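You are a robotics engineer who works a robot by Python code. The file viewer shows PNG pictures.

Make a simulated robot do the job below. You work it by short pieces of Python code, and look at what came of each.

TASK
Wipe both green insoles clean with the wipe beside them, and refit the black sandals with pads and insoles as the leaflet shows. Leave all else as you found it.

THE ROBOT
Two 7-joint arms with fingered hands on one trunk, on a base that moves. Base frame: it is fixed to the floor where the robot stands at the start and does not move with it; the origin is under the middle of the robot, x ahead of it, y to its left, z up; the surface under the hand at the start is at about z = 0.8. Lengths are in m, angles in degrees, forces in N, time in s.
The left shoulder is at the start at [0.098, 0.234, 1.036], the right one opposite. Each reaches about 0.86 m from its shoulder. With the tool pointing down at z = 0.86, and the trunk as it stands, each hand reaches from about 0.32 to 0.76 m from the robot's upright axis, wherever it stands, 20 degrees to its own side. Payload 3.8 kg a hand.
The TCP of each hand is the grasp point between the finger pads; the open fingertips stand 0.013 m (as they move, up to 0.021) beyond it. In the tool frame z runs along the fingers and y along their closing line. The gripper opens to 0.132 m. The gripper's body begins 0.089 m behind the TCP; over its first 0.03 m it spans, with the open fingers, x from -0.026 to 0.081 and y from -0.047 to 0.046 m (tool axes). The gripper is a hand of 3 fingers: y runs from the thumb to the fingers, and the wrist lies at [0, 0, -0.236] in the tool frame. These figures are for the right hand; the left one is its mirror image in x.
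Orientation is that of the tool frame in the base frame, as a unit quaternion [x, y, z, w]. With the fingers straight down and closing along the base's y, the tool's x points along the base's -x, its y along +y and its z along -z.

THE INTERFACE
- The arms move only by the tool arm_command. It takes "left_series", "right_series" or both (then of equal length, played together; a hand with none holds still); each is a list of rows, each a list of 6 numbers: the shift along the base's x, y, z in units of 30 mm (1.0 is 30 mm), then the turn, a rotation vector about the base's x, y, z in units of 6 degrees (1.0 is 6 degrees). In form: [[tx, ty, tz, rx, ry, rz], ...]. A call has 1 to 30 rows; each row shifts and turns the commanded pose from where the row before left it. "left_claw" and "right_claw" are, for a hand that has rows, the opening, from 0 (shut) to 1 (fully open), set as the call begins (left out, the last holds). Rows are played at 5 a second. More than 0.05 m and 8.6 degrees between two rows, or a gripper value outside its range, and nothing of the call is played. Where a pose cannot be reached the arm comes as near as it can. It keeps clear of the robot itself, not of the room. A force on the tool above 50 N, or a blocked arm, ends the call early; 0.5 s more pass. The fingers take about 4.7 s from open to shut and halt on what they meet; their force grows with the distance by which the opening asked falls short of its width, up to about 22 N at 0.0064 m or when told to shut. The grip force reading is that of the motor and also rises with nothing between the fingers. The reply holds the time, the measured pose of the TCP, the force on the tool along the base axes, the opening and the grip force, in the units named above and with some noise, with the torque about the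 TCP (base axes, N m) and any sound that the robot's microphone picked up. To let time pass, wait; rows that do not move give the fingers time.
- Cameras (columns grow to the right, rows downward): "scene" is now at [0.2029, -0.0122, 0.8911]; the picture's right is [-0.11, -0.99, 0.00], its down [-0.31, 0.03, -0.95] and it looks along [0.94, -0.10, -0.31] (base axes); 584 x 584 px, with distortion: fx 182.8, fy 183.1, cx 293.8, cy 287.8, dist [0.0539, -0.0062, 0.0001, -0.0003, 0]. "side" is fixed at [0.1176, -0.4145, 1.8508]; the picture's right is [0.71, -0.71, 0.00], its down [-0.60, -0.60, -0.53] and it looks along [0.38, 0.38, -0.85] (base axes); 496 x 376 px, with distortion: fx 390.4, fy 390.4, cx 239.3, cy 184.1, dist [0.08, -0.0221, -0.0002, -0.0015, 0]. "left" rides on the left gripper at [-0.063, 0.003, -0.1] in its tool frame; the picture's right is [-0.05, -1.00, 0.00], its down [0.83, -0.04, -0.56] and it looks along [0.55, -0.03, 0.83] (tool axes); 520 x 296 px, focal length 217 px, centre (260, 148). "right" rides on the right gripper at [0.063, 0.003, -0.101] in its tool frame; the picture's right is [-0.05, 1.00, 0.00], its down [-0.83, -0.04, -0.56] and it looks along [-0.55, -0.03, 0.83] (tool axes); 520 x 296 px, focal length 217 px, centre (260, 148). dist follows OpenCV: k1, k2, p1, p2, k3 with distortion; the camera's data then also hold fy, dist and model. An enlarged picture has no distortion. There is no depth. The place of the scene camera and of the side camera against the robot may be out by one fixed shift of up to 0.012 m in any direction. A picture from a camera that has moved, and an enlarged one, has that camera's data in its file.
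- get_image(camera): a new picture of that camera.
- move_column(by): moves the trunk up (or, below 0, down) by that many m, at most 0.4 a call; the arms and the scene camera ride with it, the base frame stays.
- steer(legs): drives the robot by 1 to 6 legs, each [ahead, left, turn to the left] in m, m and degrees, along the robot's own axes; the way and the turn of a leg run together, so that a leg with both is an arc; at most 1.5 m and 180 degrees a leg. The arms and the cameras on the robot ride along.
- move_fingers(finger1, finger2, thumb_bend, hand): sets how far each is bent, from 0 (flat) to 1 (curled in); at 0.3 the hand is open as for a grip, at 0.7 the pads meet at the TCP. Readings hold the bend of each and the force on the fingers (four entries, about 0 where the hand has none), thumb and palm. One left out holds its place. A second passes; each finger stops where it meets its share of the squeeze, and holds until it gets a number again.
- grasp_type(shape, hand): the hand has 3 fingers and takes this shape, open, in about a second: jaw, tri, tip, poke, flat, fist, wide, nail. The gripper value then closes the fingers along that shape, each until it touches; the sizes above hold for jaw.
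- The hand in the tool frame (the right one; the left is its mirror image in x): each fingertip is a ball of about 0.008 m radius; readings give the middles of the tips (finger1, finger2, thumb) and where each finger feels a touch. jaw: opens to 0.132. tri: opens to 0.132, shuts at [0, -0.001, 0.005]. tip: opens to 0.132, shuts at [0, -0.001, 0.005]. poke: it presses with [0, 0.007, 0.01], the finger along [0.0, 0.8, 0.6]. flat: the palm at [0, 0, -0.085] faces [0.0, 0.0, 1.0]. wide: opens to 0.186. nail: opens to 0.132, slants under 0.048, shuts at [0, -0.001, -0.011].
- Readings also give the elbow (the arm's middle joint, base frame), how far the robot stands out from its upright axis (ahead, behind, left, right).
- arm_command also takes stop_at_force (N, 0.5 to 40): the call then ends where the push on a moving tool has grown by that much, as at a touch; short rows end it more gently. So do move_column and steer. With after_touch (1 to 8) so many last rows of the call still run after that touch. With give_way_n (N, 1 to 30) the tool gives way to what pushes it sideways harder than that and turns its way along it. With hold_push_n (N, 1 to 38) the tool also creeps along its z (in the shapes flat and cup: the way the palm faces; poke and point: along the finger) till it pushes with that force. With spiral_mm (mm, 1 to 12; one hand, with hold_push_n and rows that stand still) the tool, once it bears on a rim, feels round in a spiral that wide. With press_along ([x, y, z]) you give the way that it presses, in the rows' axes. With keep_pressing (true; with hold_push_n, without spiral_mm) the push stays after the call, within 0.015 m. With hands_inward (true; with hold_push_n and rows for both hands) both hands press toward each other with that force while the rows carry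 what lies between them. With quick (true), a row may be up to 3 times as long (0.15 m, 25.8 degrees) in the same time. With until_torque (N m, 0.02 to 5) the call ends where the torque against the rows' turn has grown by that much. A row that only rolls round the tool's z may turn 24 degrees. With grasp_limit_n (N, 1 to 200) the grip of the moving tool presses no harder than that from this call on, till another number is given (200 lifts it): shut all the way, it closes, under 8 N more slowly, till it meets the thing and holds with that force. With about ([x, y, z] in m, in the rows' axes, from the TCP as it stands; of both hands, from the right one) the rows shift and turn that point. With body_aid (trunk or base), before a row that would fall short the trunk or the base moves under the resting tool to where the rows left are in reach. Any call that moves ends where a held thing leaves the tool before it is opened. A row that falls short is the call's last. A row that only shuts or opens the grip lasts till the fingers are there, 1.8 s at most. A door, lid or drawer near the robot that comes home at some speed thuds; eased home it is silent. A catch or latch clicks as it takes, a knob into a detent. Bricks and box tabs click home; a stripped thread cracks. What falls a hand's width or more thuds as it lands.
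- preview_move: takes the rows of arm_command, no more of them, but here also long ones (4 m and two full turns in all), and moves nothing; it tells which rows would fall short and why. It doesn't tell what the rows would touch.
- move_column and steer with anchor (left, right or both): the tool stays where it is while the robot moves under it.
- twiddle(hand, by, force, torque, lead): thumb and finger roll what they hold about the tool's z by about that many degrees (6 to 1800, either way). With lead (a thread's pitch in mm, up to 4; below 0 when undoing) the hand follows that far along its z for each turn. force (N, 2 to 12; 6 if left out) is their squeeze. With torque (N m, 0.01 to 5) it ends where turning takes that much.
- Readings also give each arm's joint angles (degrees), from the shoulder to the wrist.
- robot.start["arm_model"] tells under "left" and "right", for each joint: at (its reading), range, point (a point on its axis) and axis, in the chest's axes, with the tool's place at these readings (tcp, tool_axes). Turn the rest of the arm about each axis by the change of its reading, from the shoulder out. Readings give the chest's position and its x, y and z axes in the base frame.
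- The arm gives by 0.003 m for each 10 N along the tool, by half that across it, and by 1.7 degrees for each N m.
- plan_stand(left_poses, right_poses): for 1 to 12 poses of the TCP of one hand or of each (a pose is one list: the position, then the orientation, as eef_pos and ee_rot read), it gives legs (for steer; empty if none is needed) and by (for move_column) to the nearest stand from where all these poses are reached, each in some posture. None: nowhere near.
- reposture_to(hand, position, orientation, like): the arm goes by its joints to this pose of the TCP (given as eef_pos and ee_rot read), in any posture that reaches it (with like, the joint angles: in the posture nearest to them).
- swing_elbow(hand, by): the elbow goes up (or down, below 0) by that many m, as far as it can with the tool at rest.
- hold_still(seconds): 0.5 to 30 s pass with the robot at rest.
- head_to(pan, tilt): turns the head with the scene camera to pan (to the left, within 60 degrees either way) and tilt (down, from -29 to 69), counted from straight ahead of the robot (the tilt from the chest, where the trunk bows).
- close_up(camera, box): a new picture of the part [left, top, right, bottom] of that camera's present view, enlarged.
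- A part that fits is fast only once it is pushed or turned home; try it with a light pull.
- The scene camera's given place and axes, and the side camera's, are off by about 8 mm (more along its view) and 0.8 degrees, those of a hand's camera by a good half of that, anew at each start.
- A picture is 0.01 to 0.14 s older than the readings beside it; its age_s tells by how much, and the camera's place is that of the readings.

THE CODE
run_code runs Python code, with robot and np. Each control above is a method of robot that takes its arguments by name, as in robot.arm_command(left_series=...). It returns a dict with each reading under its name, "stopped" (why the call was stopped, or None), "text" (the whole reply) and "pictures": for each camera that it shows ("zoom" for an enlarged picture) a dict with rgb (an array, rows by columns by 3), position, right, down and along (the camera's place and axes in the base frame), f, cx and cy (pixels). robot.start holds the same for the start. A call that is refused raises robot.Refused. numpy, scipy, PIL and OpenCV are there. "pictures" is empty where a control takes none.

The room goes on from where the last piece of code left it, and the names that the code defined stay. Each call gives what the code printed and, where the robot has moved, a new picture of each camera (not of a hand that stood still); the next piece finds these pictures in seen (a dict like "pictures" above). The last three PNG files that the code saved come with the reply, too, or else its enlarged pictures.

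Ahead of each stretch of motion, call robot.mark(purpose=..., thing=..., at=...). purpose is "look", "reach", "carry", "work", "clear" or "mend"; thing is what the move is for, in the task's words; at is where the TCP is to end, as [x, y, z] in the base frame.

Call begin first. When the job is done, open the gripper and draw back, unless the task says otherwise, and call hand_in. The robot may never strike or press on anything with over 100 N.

Request:
begin()

```text
The code runs in /workdir/runs/start0.
time: 0.0
left_eef_pos: [0.4329, 0.0783, 0.9577]
left_ee_rot: [-0.001, 1.0, 0.0, 0.0]
left_force: [0.4, 0.7, 0.4]
left_moment: [-0.03, 0.01, 0.02]
left_gripper_width: 0.1317
left_finger_force: 0.1
left_shape: jaw
left_bend: [0.3, 0.3, 0.3]
left_finger forces: [0.0, 0.0, 0.1, 0.0, 0.1, 0.1]
left_fingertips: [[-0.0125, 0.074, 0.0041], [0.0123, 0.074, 0.0042], [0.0004, -0.0745, 0.0043]]
left_joint angles: [122.4, 55.3, -56.6, 110.7, -72.7, 106.8, -3.0]
left_elbow: [0.3913, 0.3594, 1.1012]
right_eef_pos: [0.3594, -0.2513, 0.9894]
right_ee_rot: [0.0, 1.0, 0.0, 0.001]
right_force: [0.2, 0.1, -0.8]
right_moment: [0.01, -0.03, 0.0]
right_gripper_width: 0.1319
right_finger_force: 0.1
right_shape: jaw
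right_bend: [0.3, 0.3, 0.3]
right_finger forces: [0.0, 0.1, 0.0, 0.0, 0.0, 0.0]
right_fingertips: [[0.012, 0.0741, 0.0052], [-0.0124, 0.0741, 0.005], [-0.0002, -0.075, 0.0043]]
right_joint angles: [102.3, 85.5, -27.7, 127.4, 121.3, -115.2, -13.7]
right_elbow: [0.2732, -0.5007, 1.0846]
trunk travel left (down, up): [-0.329, 0.152]
robot x, y, heading: [-0.0001, -0.0023, -0.1]
stands out: [0.52, 0.282, 0.426, 0.573]
chest position: [0.0504, 0.0004, 1.0298]
chest axes: [[0.8603, 0.0, -0.5098], [0.0, 1.0, 0.0], [0.5098, 0.0, 0.8603]]
head pan, tilt: [-6.1, 18.3]
at 0 s; pictures: scene, right, left, side
```

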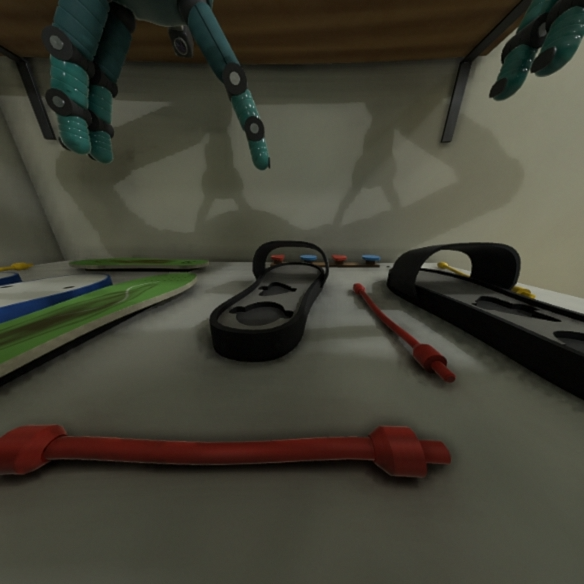

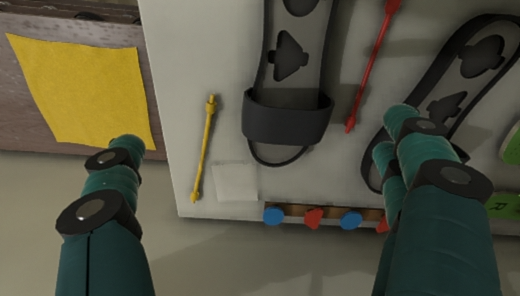

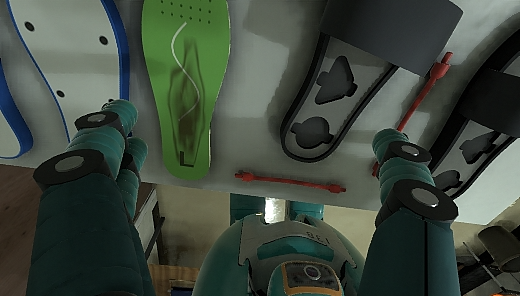

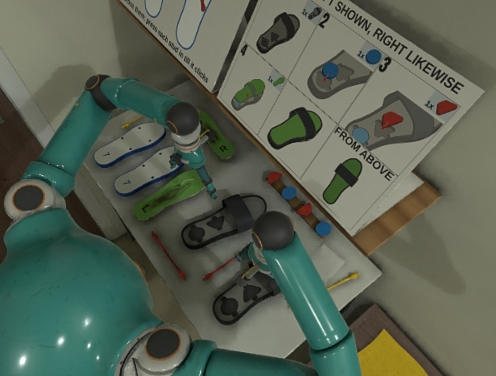

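```python
from PIL import Image
import cv2
def save(p,name): Image.fromarray(p['rgb']).save(name)
r=robot.close_up(camera='side',box=[210,0,496,230]); save(r['pictures']['zoom'],'a.png'); print(r['text']); print(r['pictures']['zoom']['rgb'].shape)
r=robot.close_up(camera='side',box=[80,90,260,240]); save(r['pictures']['zoom'],'b.png')
r=robot.close_up(camera='side',box=[170,160,390,340]); save(r['pictures']['zoom'],'c.png')
print(robot.start.keys()); print(robot.start['arm_model'])
print({k:v for k,v in robot.start['pictures']['side'].items() if k!='rgb'})
```

```text
1.65 times; it has an f, cx and cy of its own
(375, 496, 3)
dict_keys(['stopped', 'text', 'time', 'left_eef_pos', 'left_ee_rot', 'left_force', 'left_moment', 'left_gripper_width', 'left_finger_force', 'left_shape', 'left_bend', 'left_finger forces', 'left_fingertips', 'left_joint angles', 'left_elbow', 'right_eef_pos', 'right_ee_rot', 'right_force', 'right_moment', 'right_gripper_width', 'right_finger_force', 'right_shape', 'right_bend', 'right_finger forces', 'right_fingertips', 'right_joint angles', 'right_elbow', 'trunk travel left (down, up)', 'robot x, y, heading', 'stands out', 'chest position', 'chest axes', 'head pan, tilt', 'pictures', 'arm_model'])
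{'left': {'at': [122.42, 55.32, -56.61, 110.69, -72.66, 106.76, -3.0], 'range': [[-66.0, 170.0], [-23.0, 147.0], [-147.0, 147.0], [2.0, 144.0], [-164.0, 164.0], [-115.0, 115.0], [-172.0, 172.0]], 'point': [[0.02, 0.1739, 0.0], [0.0372, 0.2336, 0.0299], [0.1014, 0.2787, 0.0865], [0.2554, 0.3586, 0.2338], [0.2654, 0.2716, 0.2815], [0.2445, 0.0781, 0.3369], [0.2725, 0.0781, 0.2896]], 'axis': [[0.0, -0.9553, -0.2955], [-0.5361, -0.2495, 0.8065], [-0.664, -0.4654, -0.5853], [0.7345, -0.2591, -0.6272], [0.1034, 0.9562, -0.2739], [0.8591, 0.0529, 0.509], [-0.5097, 0.0001, 0.8603]], 'slides': [False, False, False, False, False, False, False], 'tcp': [0.365, 0.0781, 0.1336], 'tool_axes': [[-0.8603, -0.0007, -0.5097], [-0.0005, 1.0, -0.0004], [0.5097, -0.0001, -0.8603]]}, 'right': {'at': [102.32, 85.52, -27.69, 127.36, 121.31, -115.17, -13.67], 'range': [[-66.0, 170.0], [-23.0, 147.0], [-147.0, 147.0], [2.0, 144.0], [-164.0, 164.0], [-115.0, 115.0], [-172.0, 172.0]], 'point': [[0.02, -0.1739, 0.0], [0.0399, -0.2356, 0.0236], [0.0748, -0.3192, 0.0575], [0.1631, -0.5011, 0.162], [0.1726, -0.4296, 0.2309], [0.1657, -0.2516, 0.3269], [0.1939, -0.2516, 0.2796]], 'axis': [[0.0, -0.9553, 0.2955], [0.2133, -0.2887, -0.9333], [0.3608, -0.8645, 0.3499], [-0.9031, -0.2301, 0.3626], [-0.0338, 0.8798, 0.4742], [0.8351, -0.2358, 0.497], [0.5114, -0.0005, -0.8594]], 'slides': [False, False, False, False, False, False, False], 'tcp': [0.2866, -0.2517, 0.1237], 'tool_axes': [[-0.8594, -0.0004, -0.5114], [-0.0001, 1.0, -0.0007], [0.5114, -0.0005, -0.8594]]}}
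{'position': array([ 0.1176, -0.4145,  1.8508]), 'right': array([ 0.7087, -0.7055,  0.    ]), 'down': array([-0.5968, -0.5995, -0.5333]), 'along': array([ 0.3763,  0.3779, -0.8459]), 'f': 390.4, 'cx': 239.3, 'cy': 184.1, 'fy': 390.4, 'dist': array([ 0.08  , -0.0221, -0.0002, -0.0015,  0.    ]), 'model': 'radial', 'age_s': 0.119}
at 0 s; pictures: a.png, b.png, c.png
```

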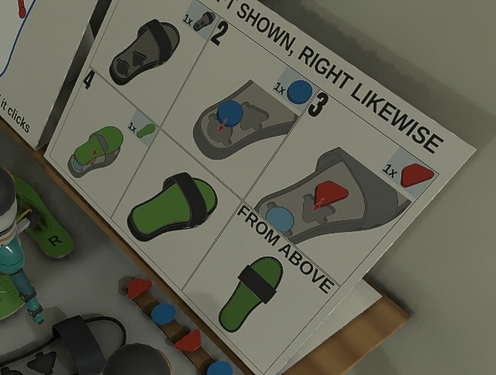

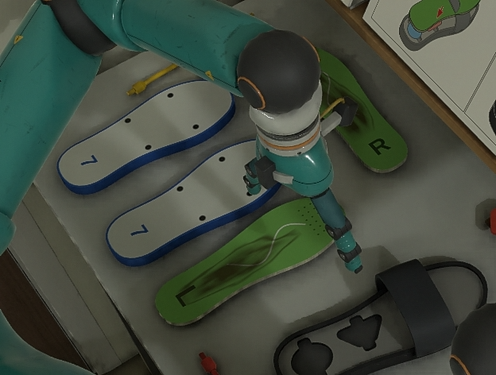

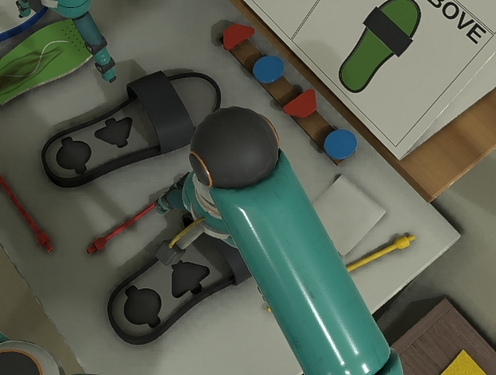

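```python
def zoom(cam,box,name,scale=2):
    r=robot.close_up(camera=cam,box=box); p=r['pictures']['zoom']
    im=Image.fromarray(p['rgb']); im.resize((int(im.width*scale),int(im.height*scale)),Image.LANCZOS).save(name); return p
zoom('side',[225,0,335,85],'a.png'); zoom('side',[295,20,450,150],'b.png'); zoom('side',[215,40,325,160],'c.png')
```

```text
at 0 s; pictures: a.png, b.png, c.png
```

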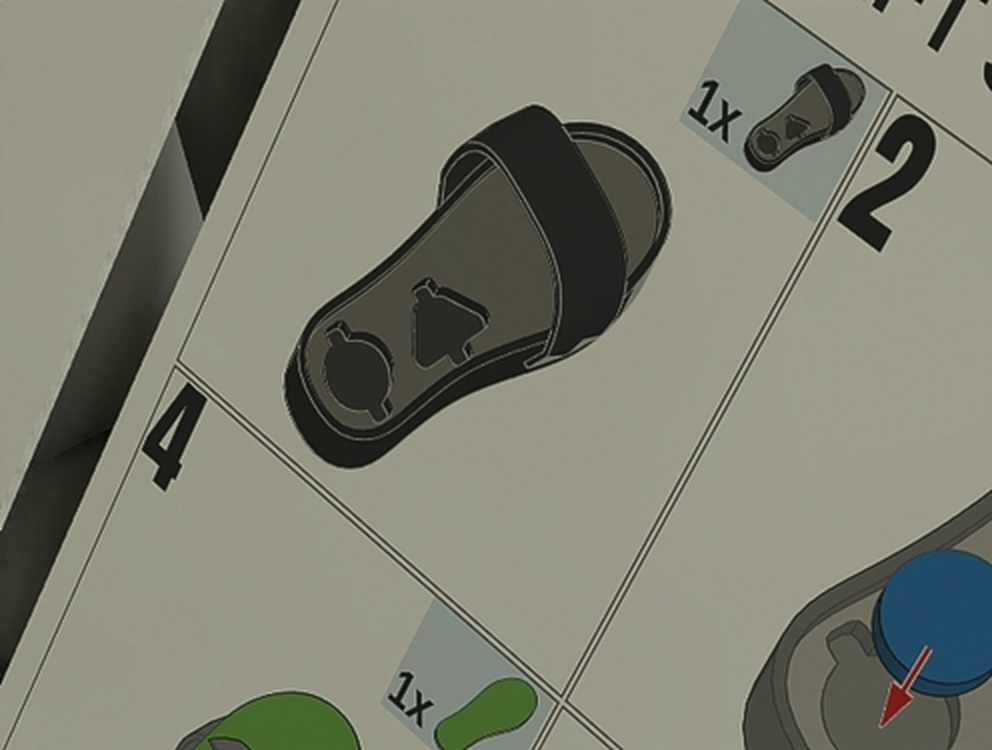

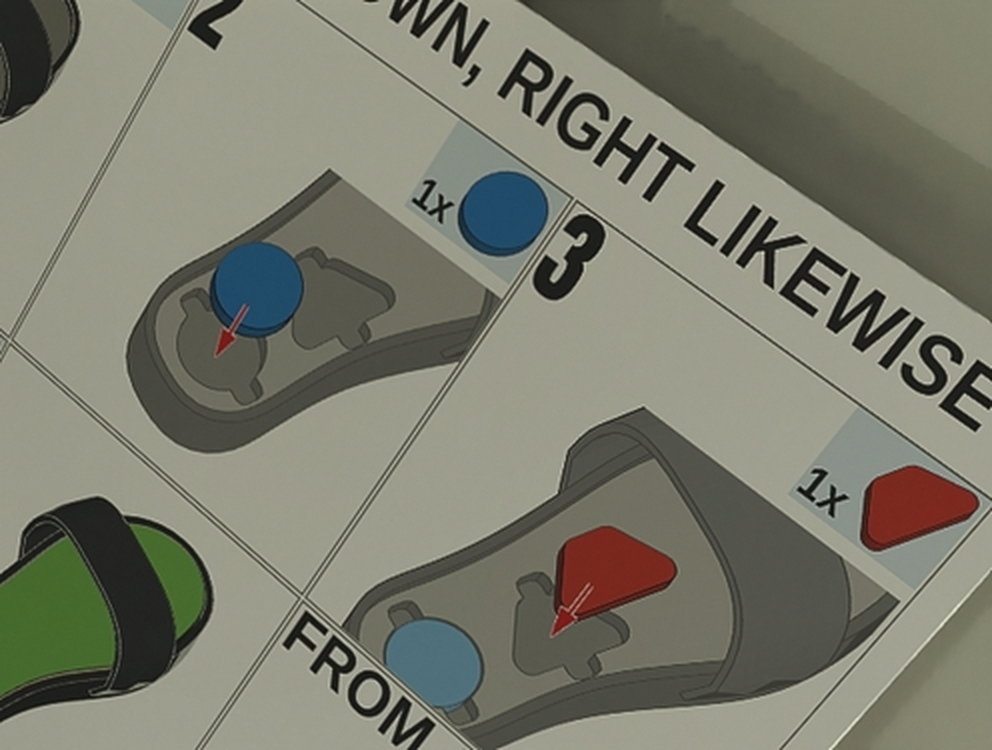

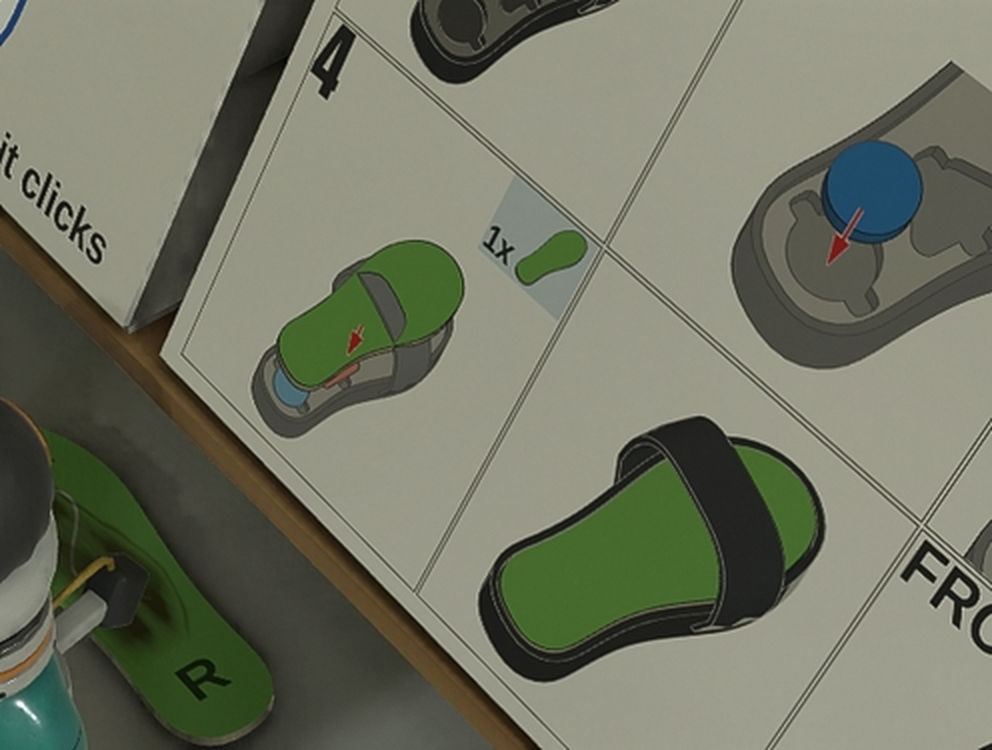

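```python
from scipy.spatial.transform import Rotation as Rot
def K(p): return np.array([[p['f'],0,p['cx']],[0,p.get('fy',p['f']),p['cy']],[0,0,1.]])
def Dd(p): return np.array(p['dist'],float) if p.get('dist') is not None else np.zeros(5)
def Rc(p): return np.array([p['right'],p['down'],p['along']],float)
def ray(p,uv):
    n=cv2.undistortPoints(np.array(uv,float).reshape(-1,1,2),K(p),Dd(p)).reshape(-1,2)
    d=np.c_[n,np.ones(len(n))]@Rc(p); return d/np.linalg.norm(d,axis=1)[:,None]
def onz(p,uv,z):
    d=ray(p,uv); o=np.array(p['position']); return o+d*((z-o[2])/d[:,2])[:,None]
def proj(p,P):
    c=(np.array(P,float).reshape(-1,3)-p['position'])@Rc(p).T
    x=c[:,0]/c[:,2];y=c[:,1]/c[:,2];k1,k2,p1,p2,k3=Dd(p);r2=x*x+y*y;f=1+k1*r2+k2*r2*r2+k3*r2**3
    xd=x*f+2*p1*x*y+p2*(r2+2*x*x);yd=y*f+p1*(r2+2*y*y)+2*p2*x*y
    k=K(p);o=np.c_[k[0,0]*xd+k[0,2],k[1,1]*yd+k[1,2]];o[c[:,2]<=0]=-1e4;return o
def tri(obs):
    A=np.zeros((3,3));b=np.zeros(3);L=[]
    for p,uv in obs:
        d=ray(p,uv)[0];M=np.eye(3)-np.outer(d,d);A+=M;b+=M@np.array(p['position']);L.append((M,np.array(p['position'])))
    X=np.linalg.solve(A,b);return X,[float(np.linalg.norm(M@(X-o))) for M,o in L]
def ortho(p,z,xr,yr,res=0.001,name=None,grid=0.05,gain=1.0):
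    xs=np.arange(xr[1],xr[0],-res);ys=np.arange(yr[1],yr[0],-res)
    X,Y=np.meshgrid(xs,ys,indexing='ij');uv=proj(p,np.c_[X.ravel(),Y.ravel(),np.full(X.size,z)]).astype(np.float32)
    im=cv2.remap(p['rgb'],uv[:,0].reshape(X.shape),uv[:,1].reshape(X.shape),cv2.INTER_CUBIC)
    if gain!=1: im=(255*(im/255.)**(1/gain)).astype(np.uint8)
    if name:
        o=im.copy()
        if grid:
            ov=o.copy()
            for x in np.arange(np.ceil(xr[0]/grid)*grid,xr[1],grid):
                r=int(round((xr[1]-x)/res));cv2.line(ov,(0,r),(o.shape[1],r),(0,255,255),1)
            for y in np.arange(np.ceil(yr[0]/grid)*grid,yr[1],grid):
                c=int(round((yr[1]-y)/res));cv2.line(ov,(c,0),(c,o.shape[0]),(0,255,255),1)
            o=cv2.addWeighted(o,0.75,ov,0.25,0)
            for x in np.arange(np.ceil(xr[0]/grid)*grid,xr[1],grid):
                r=int(round((xr[1]-x)/res));cv2.putText(o,'%.2f'%x,(2,r-2),0,0.4,(255,255,0),1)
            for y in np.arange(np.ceil(yr[0]/grid)*grid,yr[1],grid):
                c=int(round((yr[1]-y)/res));cv2.putText(o,'%.2f'%y,(c+2,12),0,0.4,(255,255,0),1)
        Image.fromarray(o).save(name)
    return im
np.set_printoptions(precision=4,suppress=True,linewidth=160)
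S0=robot.start['pictures']
ortho(S0['side'],0.8,(0.15,0.85),(-0.5,0.65),0.001,'a.png',gain=1.4)
ortho(S0['left'],0.8,(0.15,0.85),(-0.5,0.65),0.001,'b.png',gain=1.4)
ortho(S0['right'],0.8,(0.15,0.85),(-0.5,0.65),0.001,'c.png',gain=1.4)
```

```text
at 0 s; pictures: a.png, b.png, c.png
```

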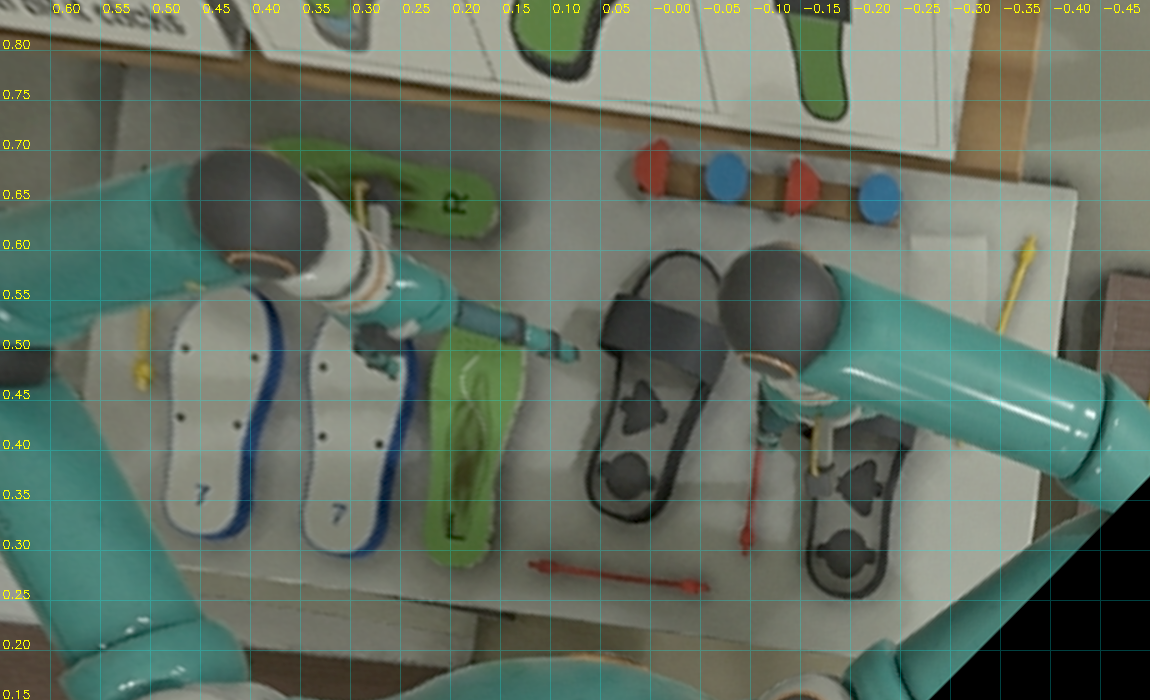

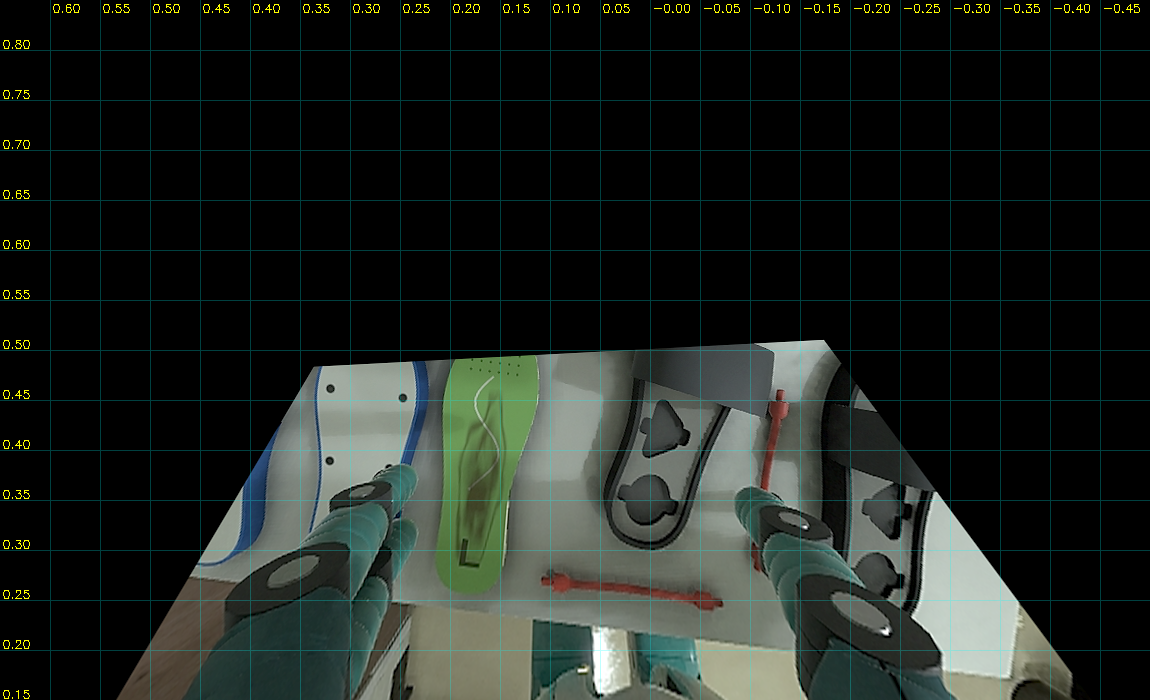

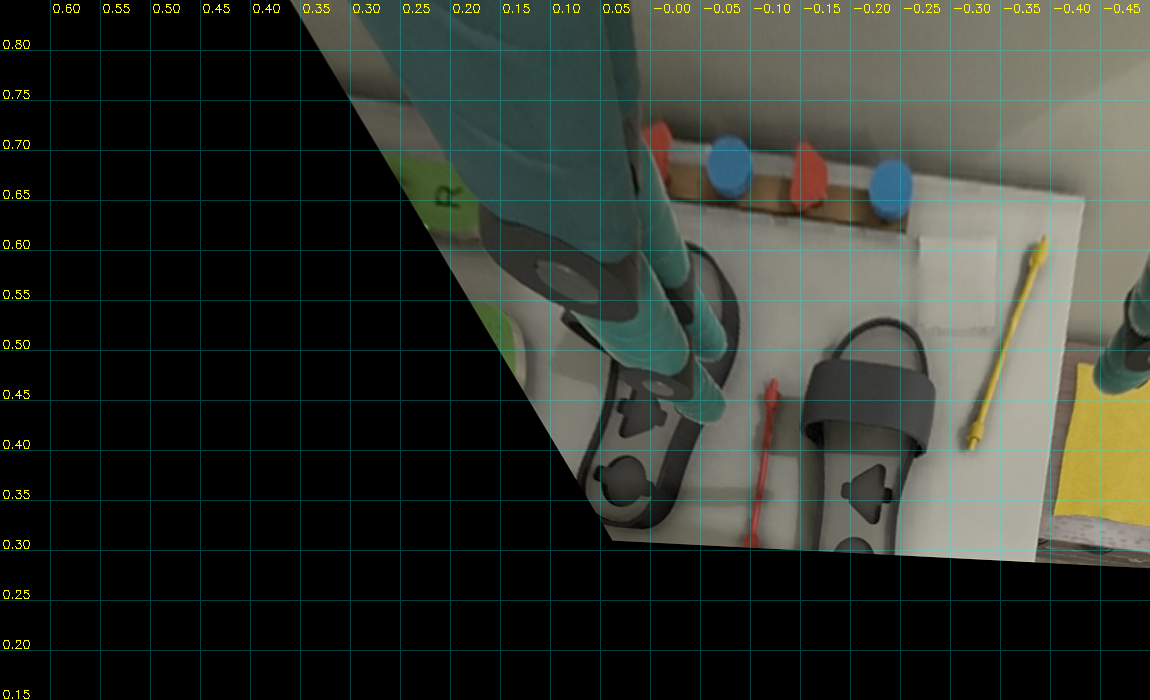

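```python
def zoom(cam,box,name,scale=2,gain=1.3):
    r=robot.close_up(camera=cam,box=[int(b) for b in box]); p=r['pictures']['zoom']
    a=(255*(p['rgb']/255.)**(1/gain)).astype(np.uint8)
    im=Image.fromarray(a)
    if name: im.resize((int(im.width*scale),int(im.height*scale)),Image.LANCZOS).save(name)
    return p
z1=zoom('right',[180,150,310,230],'a.png'); z2=zoom('right',[255,180,395,250],'b.png'); z3=zoom('scene',[250,200,400,330],'c.png',1.6)
```

```text
at 0 s; pictures: a.png, b.png, c.png
```

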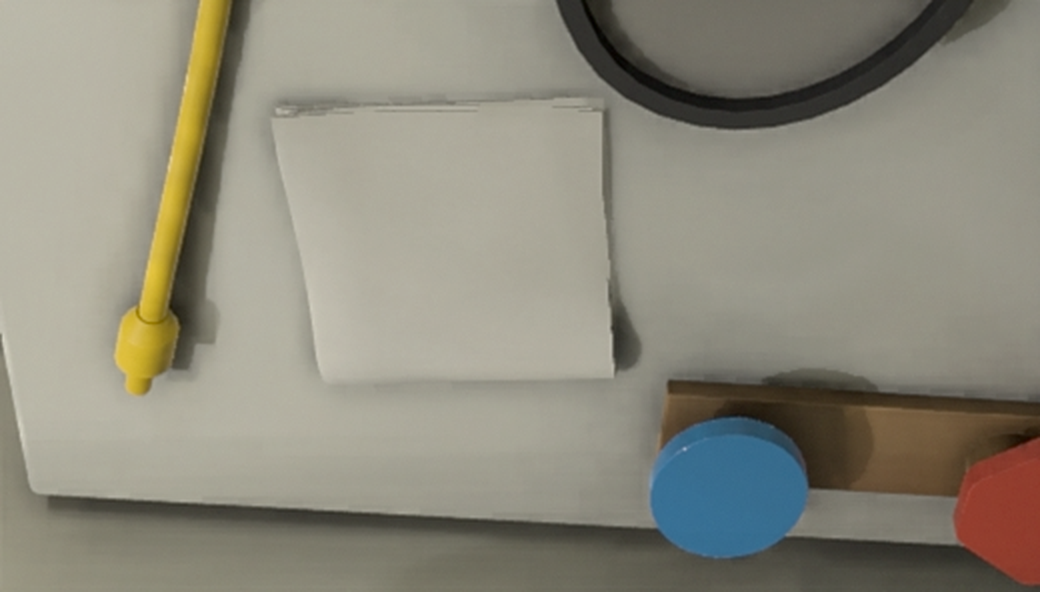

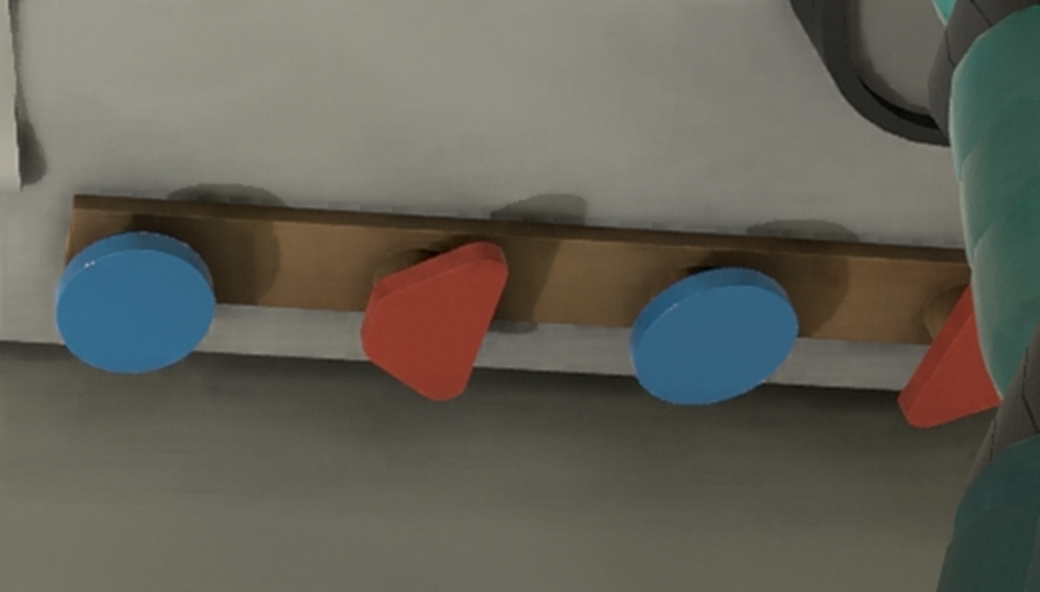

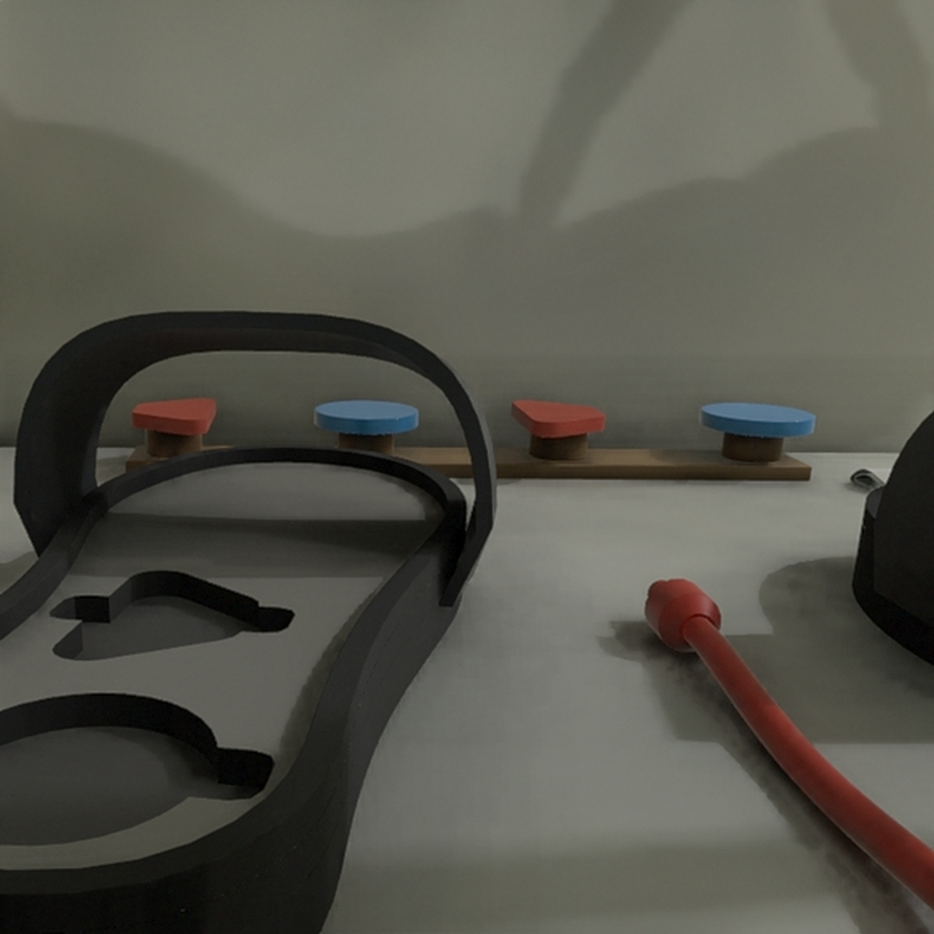

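```python
z4=zoom('scene',[0,220,220,400],'a.png',1.6); z5=zoom('scene',[190,220,350,380],'b.png',1.6); z6=zoom('scene',[370,210,584,400],'c.png',1.6)
```

```text
at 0 s; pictures: a.png, b.png, c.png
```

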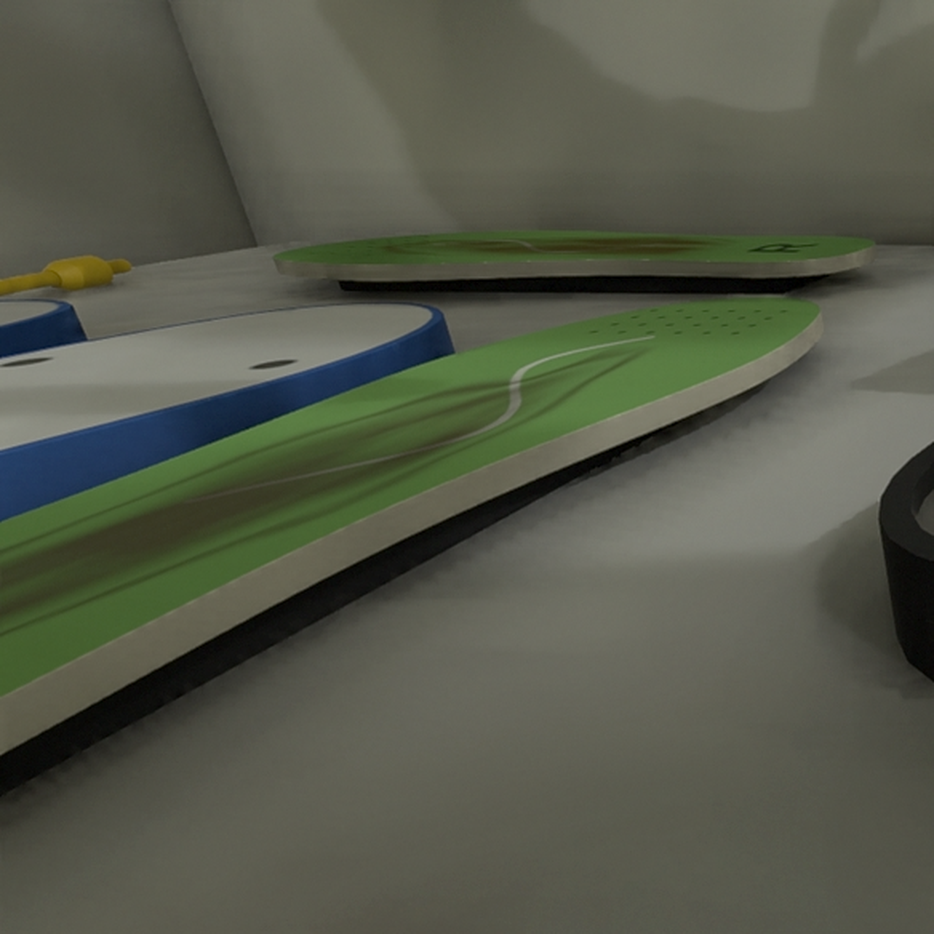

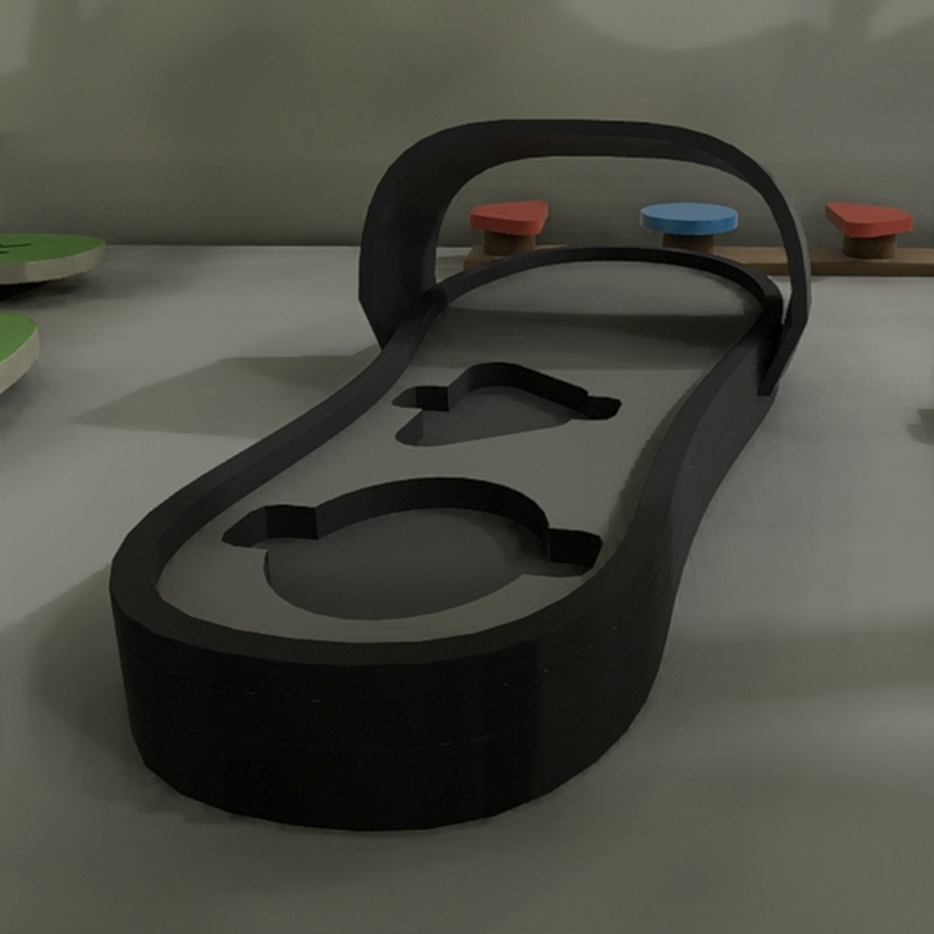

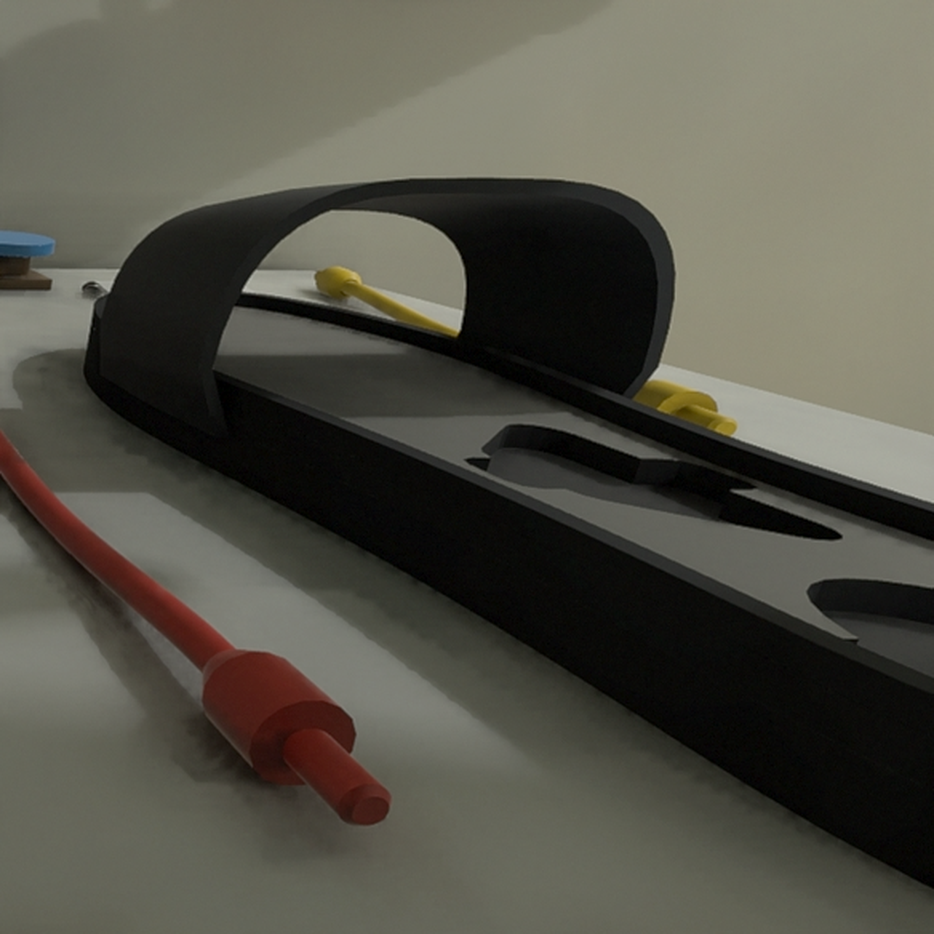

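```python
z7=zoom('side',[300,160,460,320],'a.png'); z8=zoom('scene',[384,0,584,200],'b.png',1.6); z9=zoom('left',[120,0,360,200],'c.png')
for n,p in S0.items(): print(n,p['position'],p['along'])
```

```text
scene [ 0.2029 -0.0122  0.8911] [ 0.9439 -0.1013 -0.3143]
right [ 0.2976 -0.2478  1.0902] [ 0.5579 -0.0298 -0.8294]
left [0.4938 0.0812 1.0579] [-0.5536 -0.0295 -0.8322]
side [ 0.1176 -0.4145  1.8508] [ 0.3763  0.3779 -0.8459]
at 0 s; pictures: a.png, b.png, c.png
```

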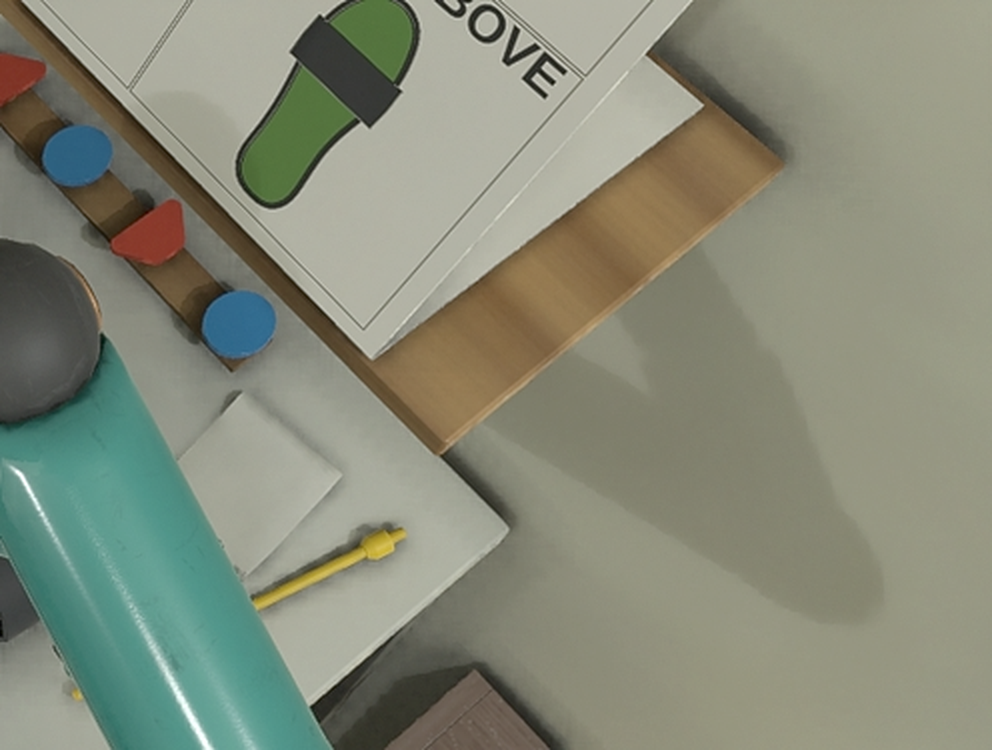

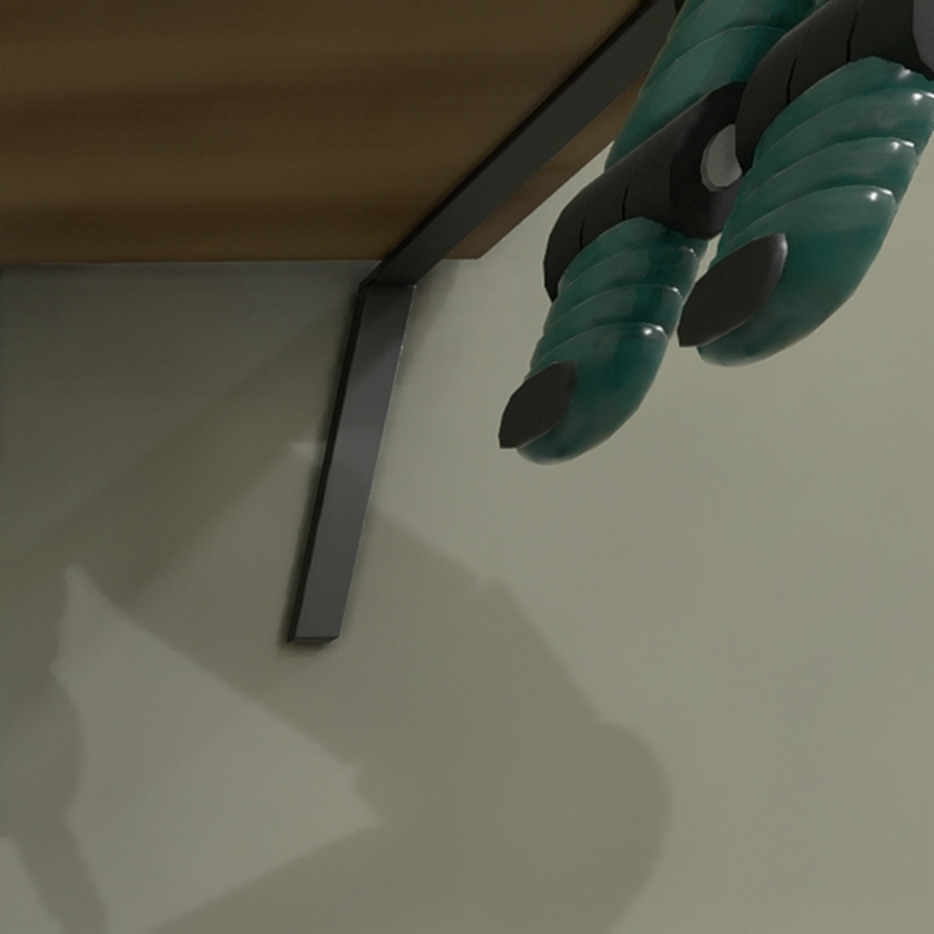

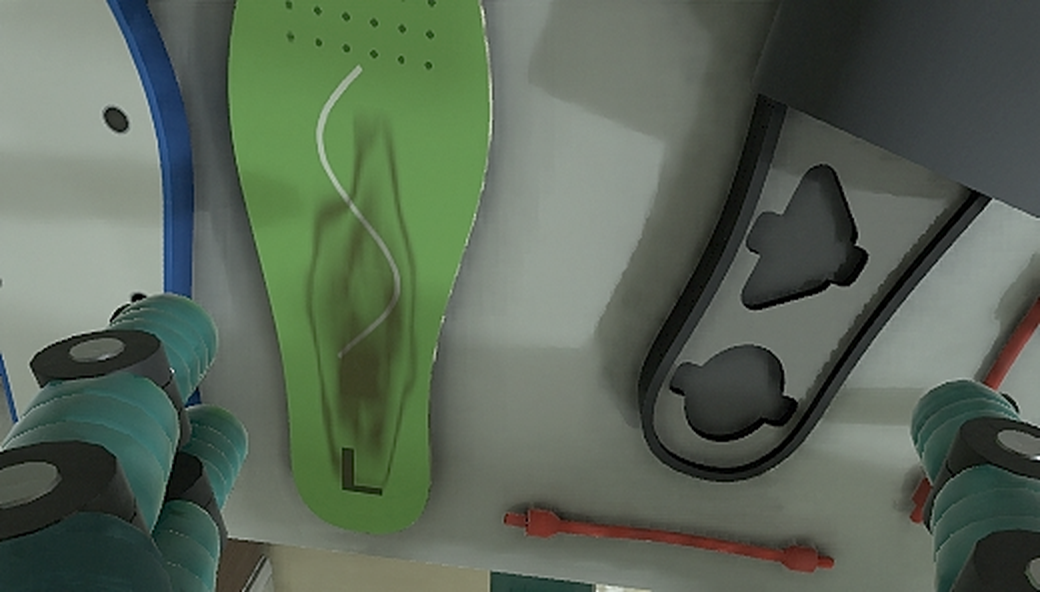

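```python
A=np.array
print('shelf rear',tri([(z7,A([782,168])/2),(z8,A([481,258])/1.6)]))
print('table corner',tri([(z7,A([509,528])/2),(z1,A([33,492])/2)]))
print('blue R',tri([(z7,A([240,322])/2),(z1,A([728,494])/2),(z3,A([758,412])/1.6)]))
print('blue R',tri([(z1,A([728,494])/2),(z3,A([758,412])/1.6)]))
print('blue L',tri([(z7,A([78,152])/2),(z2,A([716,342])/2),(z3,A([366,410])/1.6)]))
print('yellow tip',tri([(z7,A([404,535])/2),(z1,A([138,390])/2),(z6,A([318,277])/1.6)]))
print('red tips',tri([(z9,A([832,563])/2),(S0['scene'],[449,452]),(S0['side'],[186,281])]),tri([(z9,A([505,520])/2),(S0['side'],[152,231])]))
for z in (1.10,1.12,1.14): print(z,onz(z7,A([[443,447],[784,163]])/2,z), onz(S0['side'],[[130,14],[218,103]],z))
print(tri([(z9,A([732,392])/2),(z5,A([408,545])/1.6)]))
```

```text
shelf rear (array([ 0.6602, -0.4206,  1.1925]), [0.00891788034335889, 0.008917880343358746])
table corner (array([ 0.656 , -0.4297,  0.8016]), [0.004033749426923367, 0.004033749426923432])
blue R (array([ 0.6346, -0.2413,  0.8246]), [0.007640911594380597, 0.0011015930365864616, 0.007521004293597464])
blue R (array([ 0.6287, -0.2431,  0.8249]), [0.003424891891218096, 0.0034248918912182973])
blue L (array([ 0.658 , -0.091 ,  0.8235]), [0.006853757010679662, 0.0019470569635571598, 0.0067202426692288385])
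yellow tip (array([ 0.6045, -0.3901,  0.8076]), [0.0058407043338598915, 0.0011915328686701672, 0.006660914390230767])
red tips (array([ 0.2529, -0.0706,  0.8094]), [0.0031818030004817904, 0.00834279667920299, 0.006889160204092554]) (array([0.2851, 0.1079, 0.8207]), [0.0018557395916577982, 0.0018557395916578134])
1.1 [[ 0.5154 -0.3825  1.1   ]
 [ 0.7476 -0.4127  1.1   ]] [[0.6483 0.5903 1.1   ]
 [0.5885 0.137  1.1   ]]
1.12 [[ 0.5048 -0.3834  1.12  ]
 [ 0.7308 -0.4127  1.12  ]] [[0.6342 0.5635 1.12  ]
 [0.5759 0.1223 1.12  ]]
1.14 [[ 0.4942 -0.3842  1.14  ]
 [ 0.714  -0.4128  1.14  ]] [[0.62   0.5368 1.14  ]
 [0.5634 0.1076 1.14  ]]
(array([0.3597, 0.0047, 0.8147]), [0.002734367518611817, 0.0027343675186118173])
at 0 s; pictures: none, as the robot has not moved
```

```python
za=zoom('side',[0,0,260,200],'a.png',gain=1.6); zb=zoom('side',[60,150,300,376],'b.png',gain=1.6); zc=zoom('left',[0,130,400,296],'c.png',gain=1.6)
print(onz(z7,A([[443,447],[784,163]])/2,1.21), onz(S0['side'],[[130,14],[218,103]],1.21))
```

```text
[[ 0.4571 -0.3872  1.21  ]
 [ 0.6553 -0.4129  1.21  ]] [[0.5705 0.4431 1.21  ]
 [0.5195 0.0562 1.21  ]]
at 0 s; pictures: a.png, b.png, c.png
```

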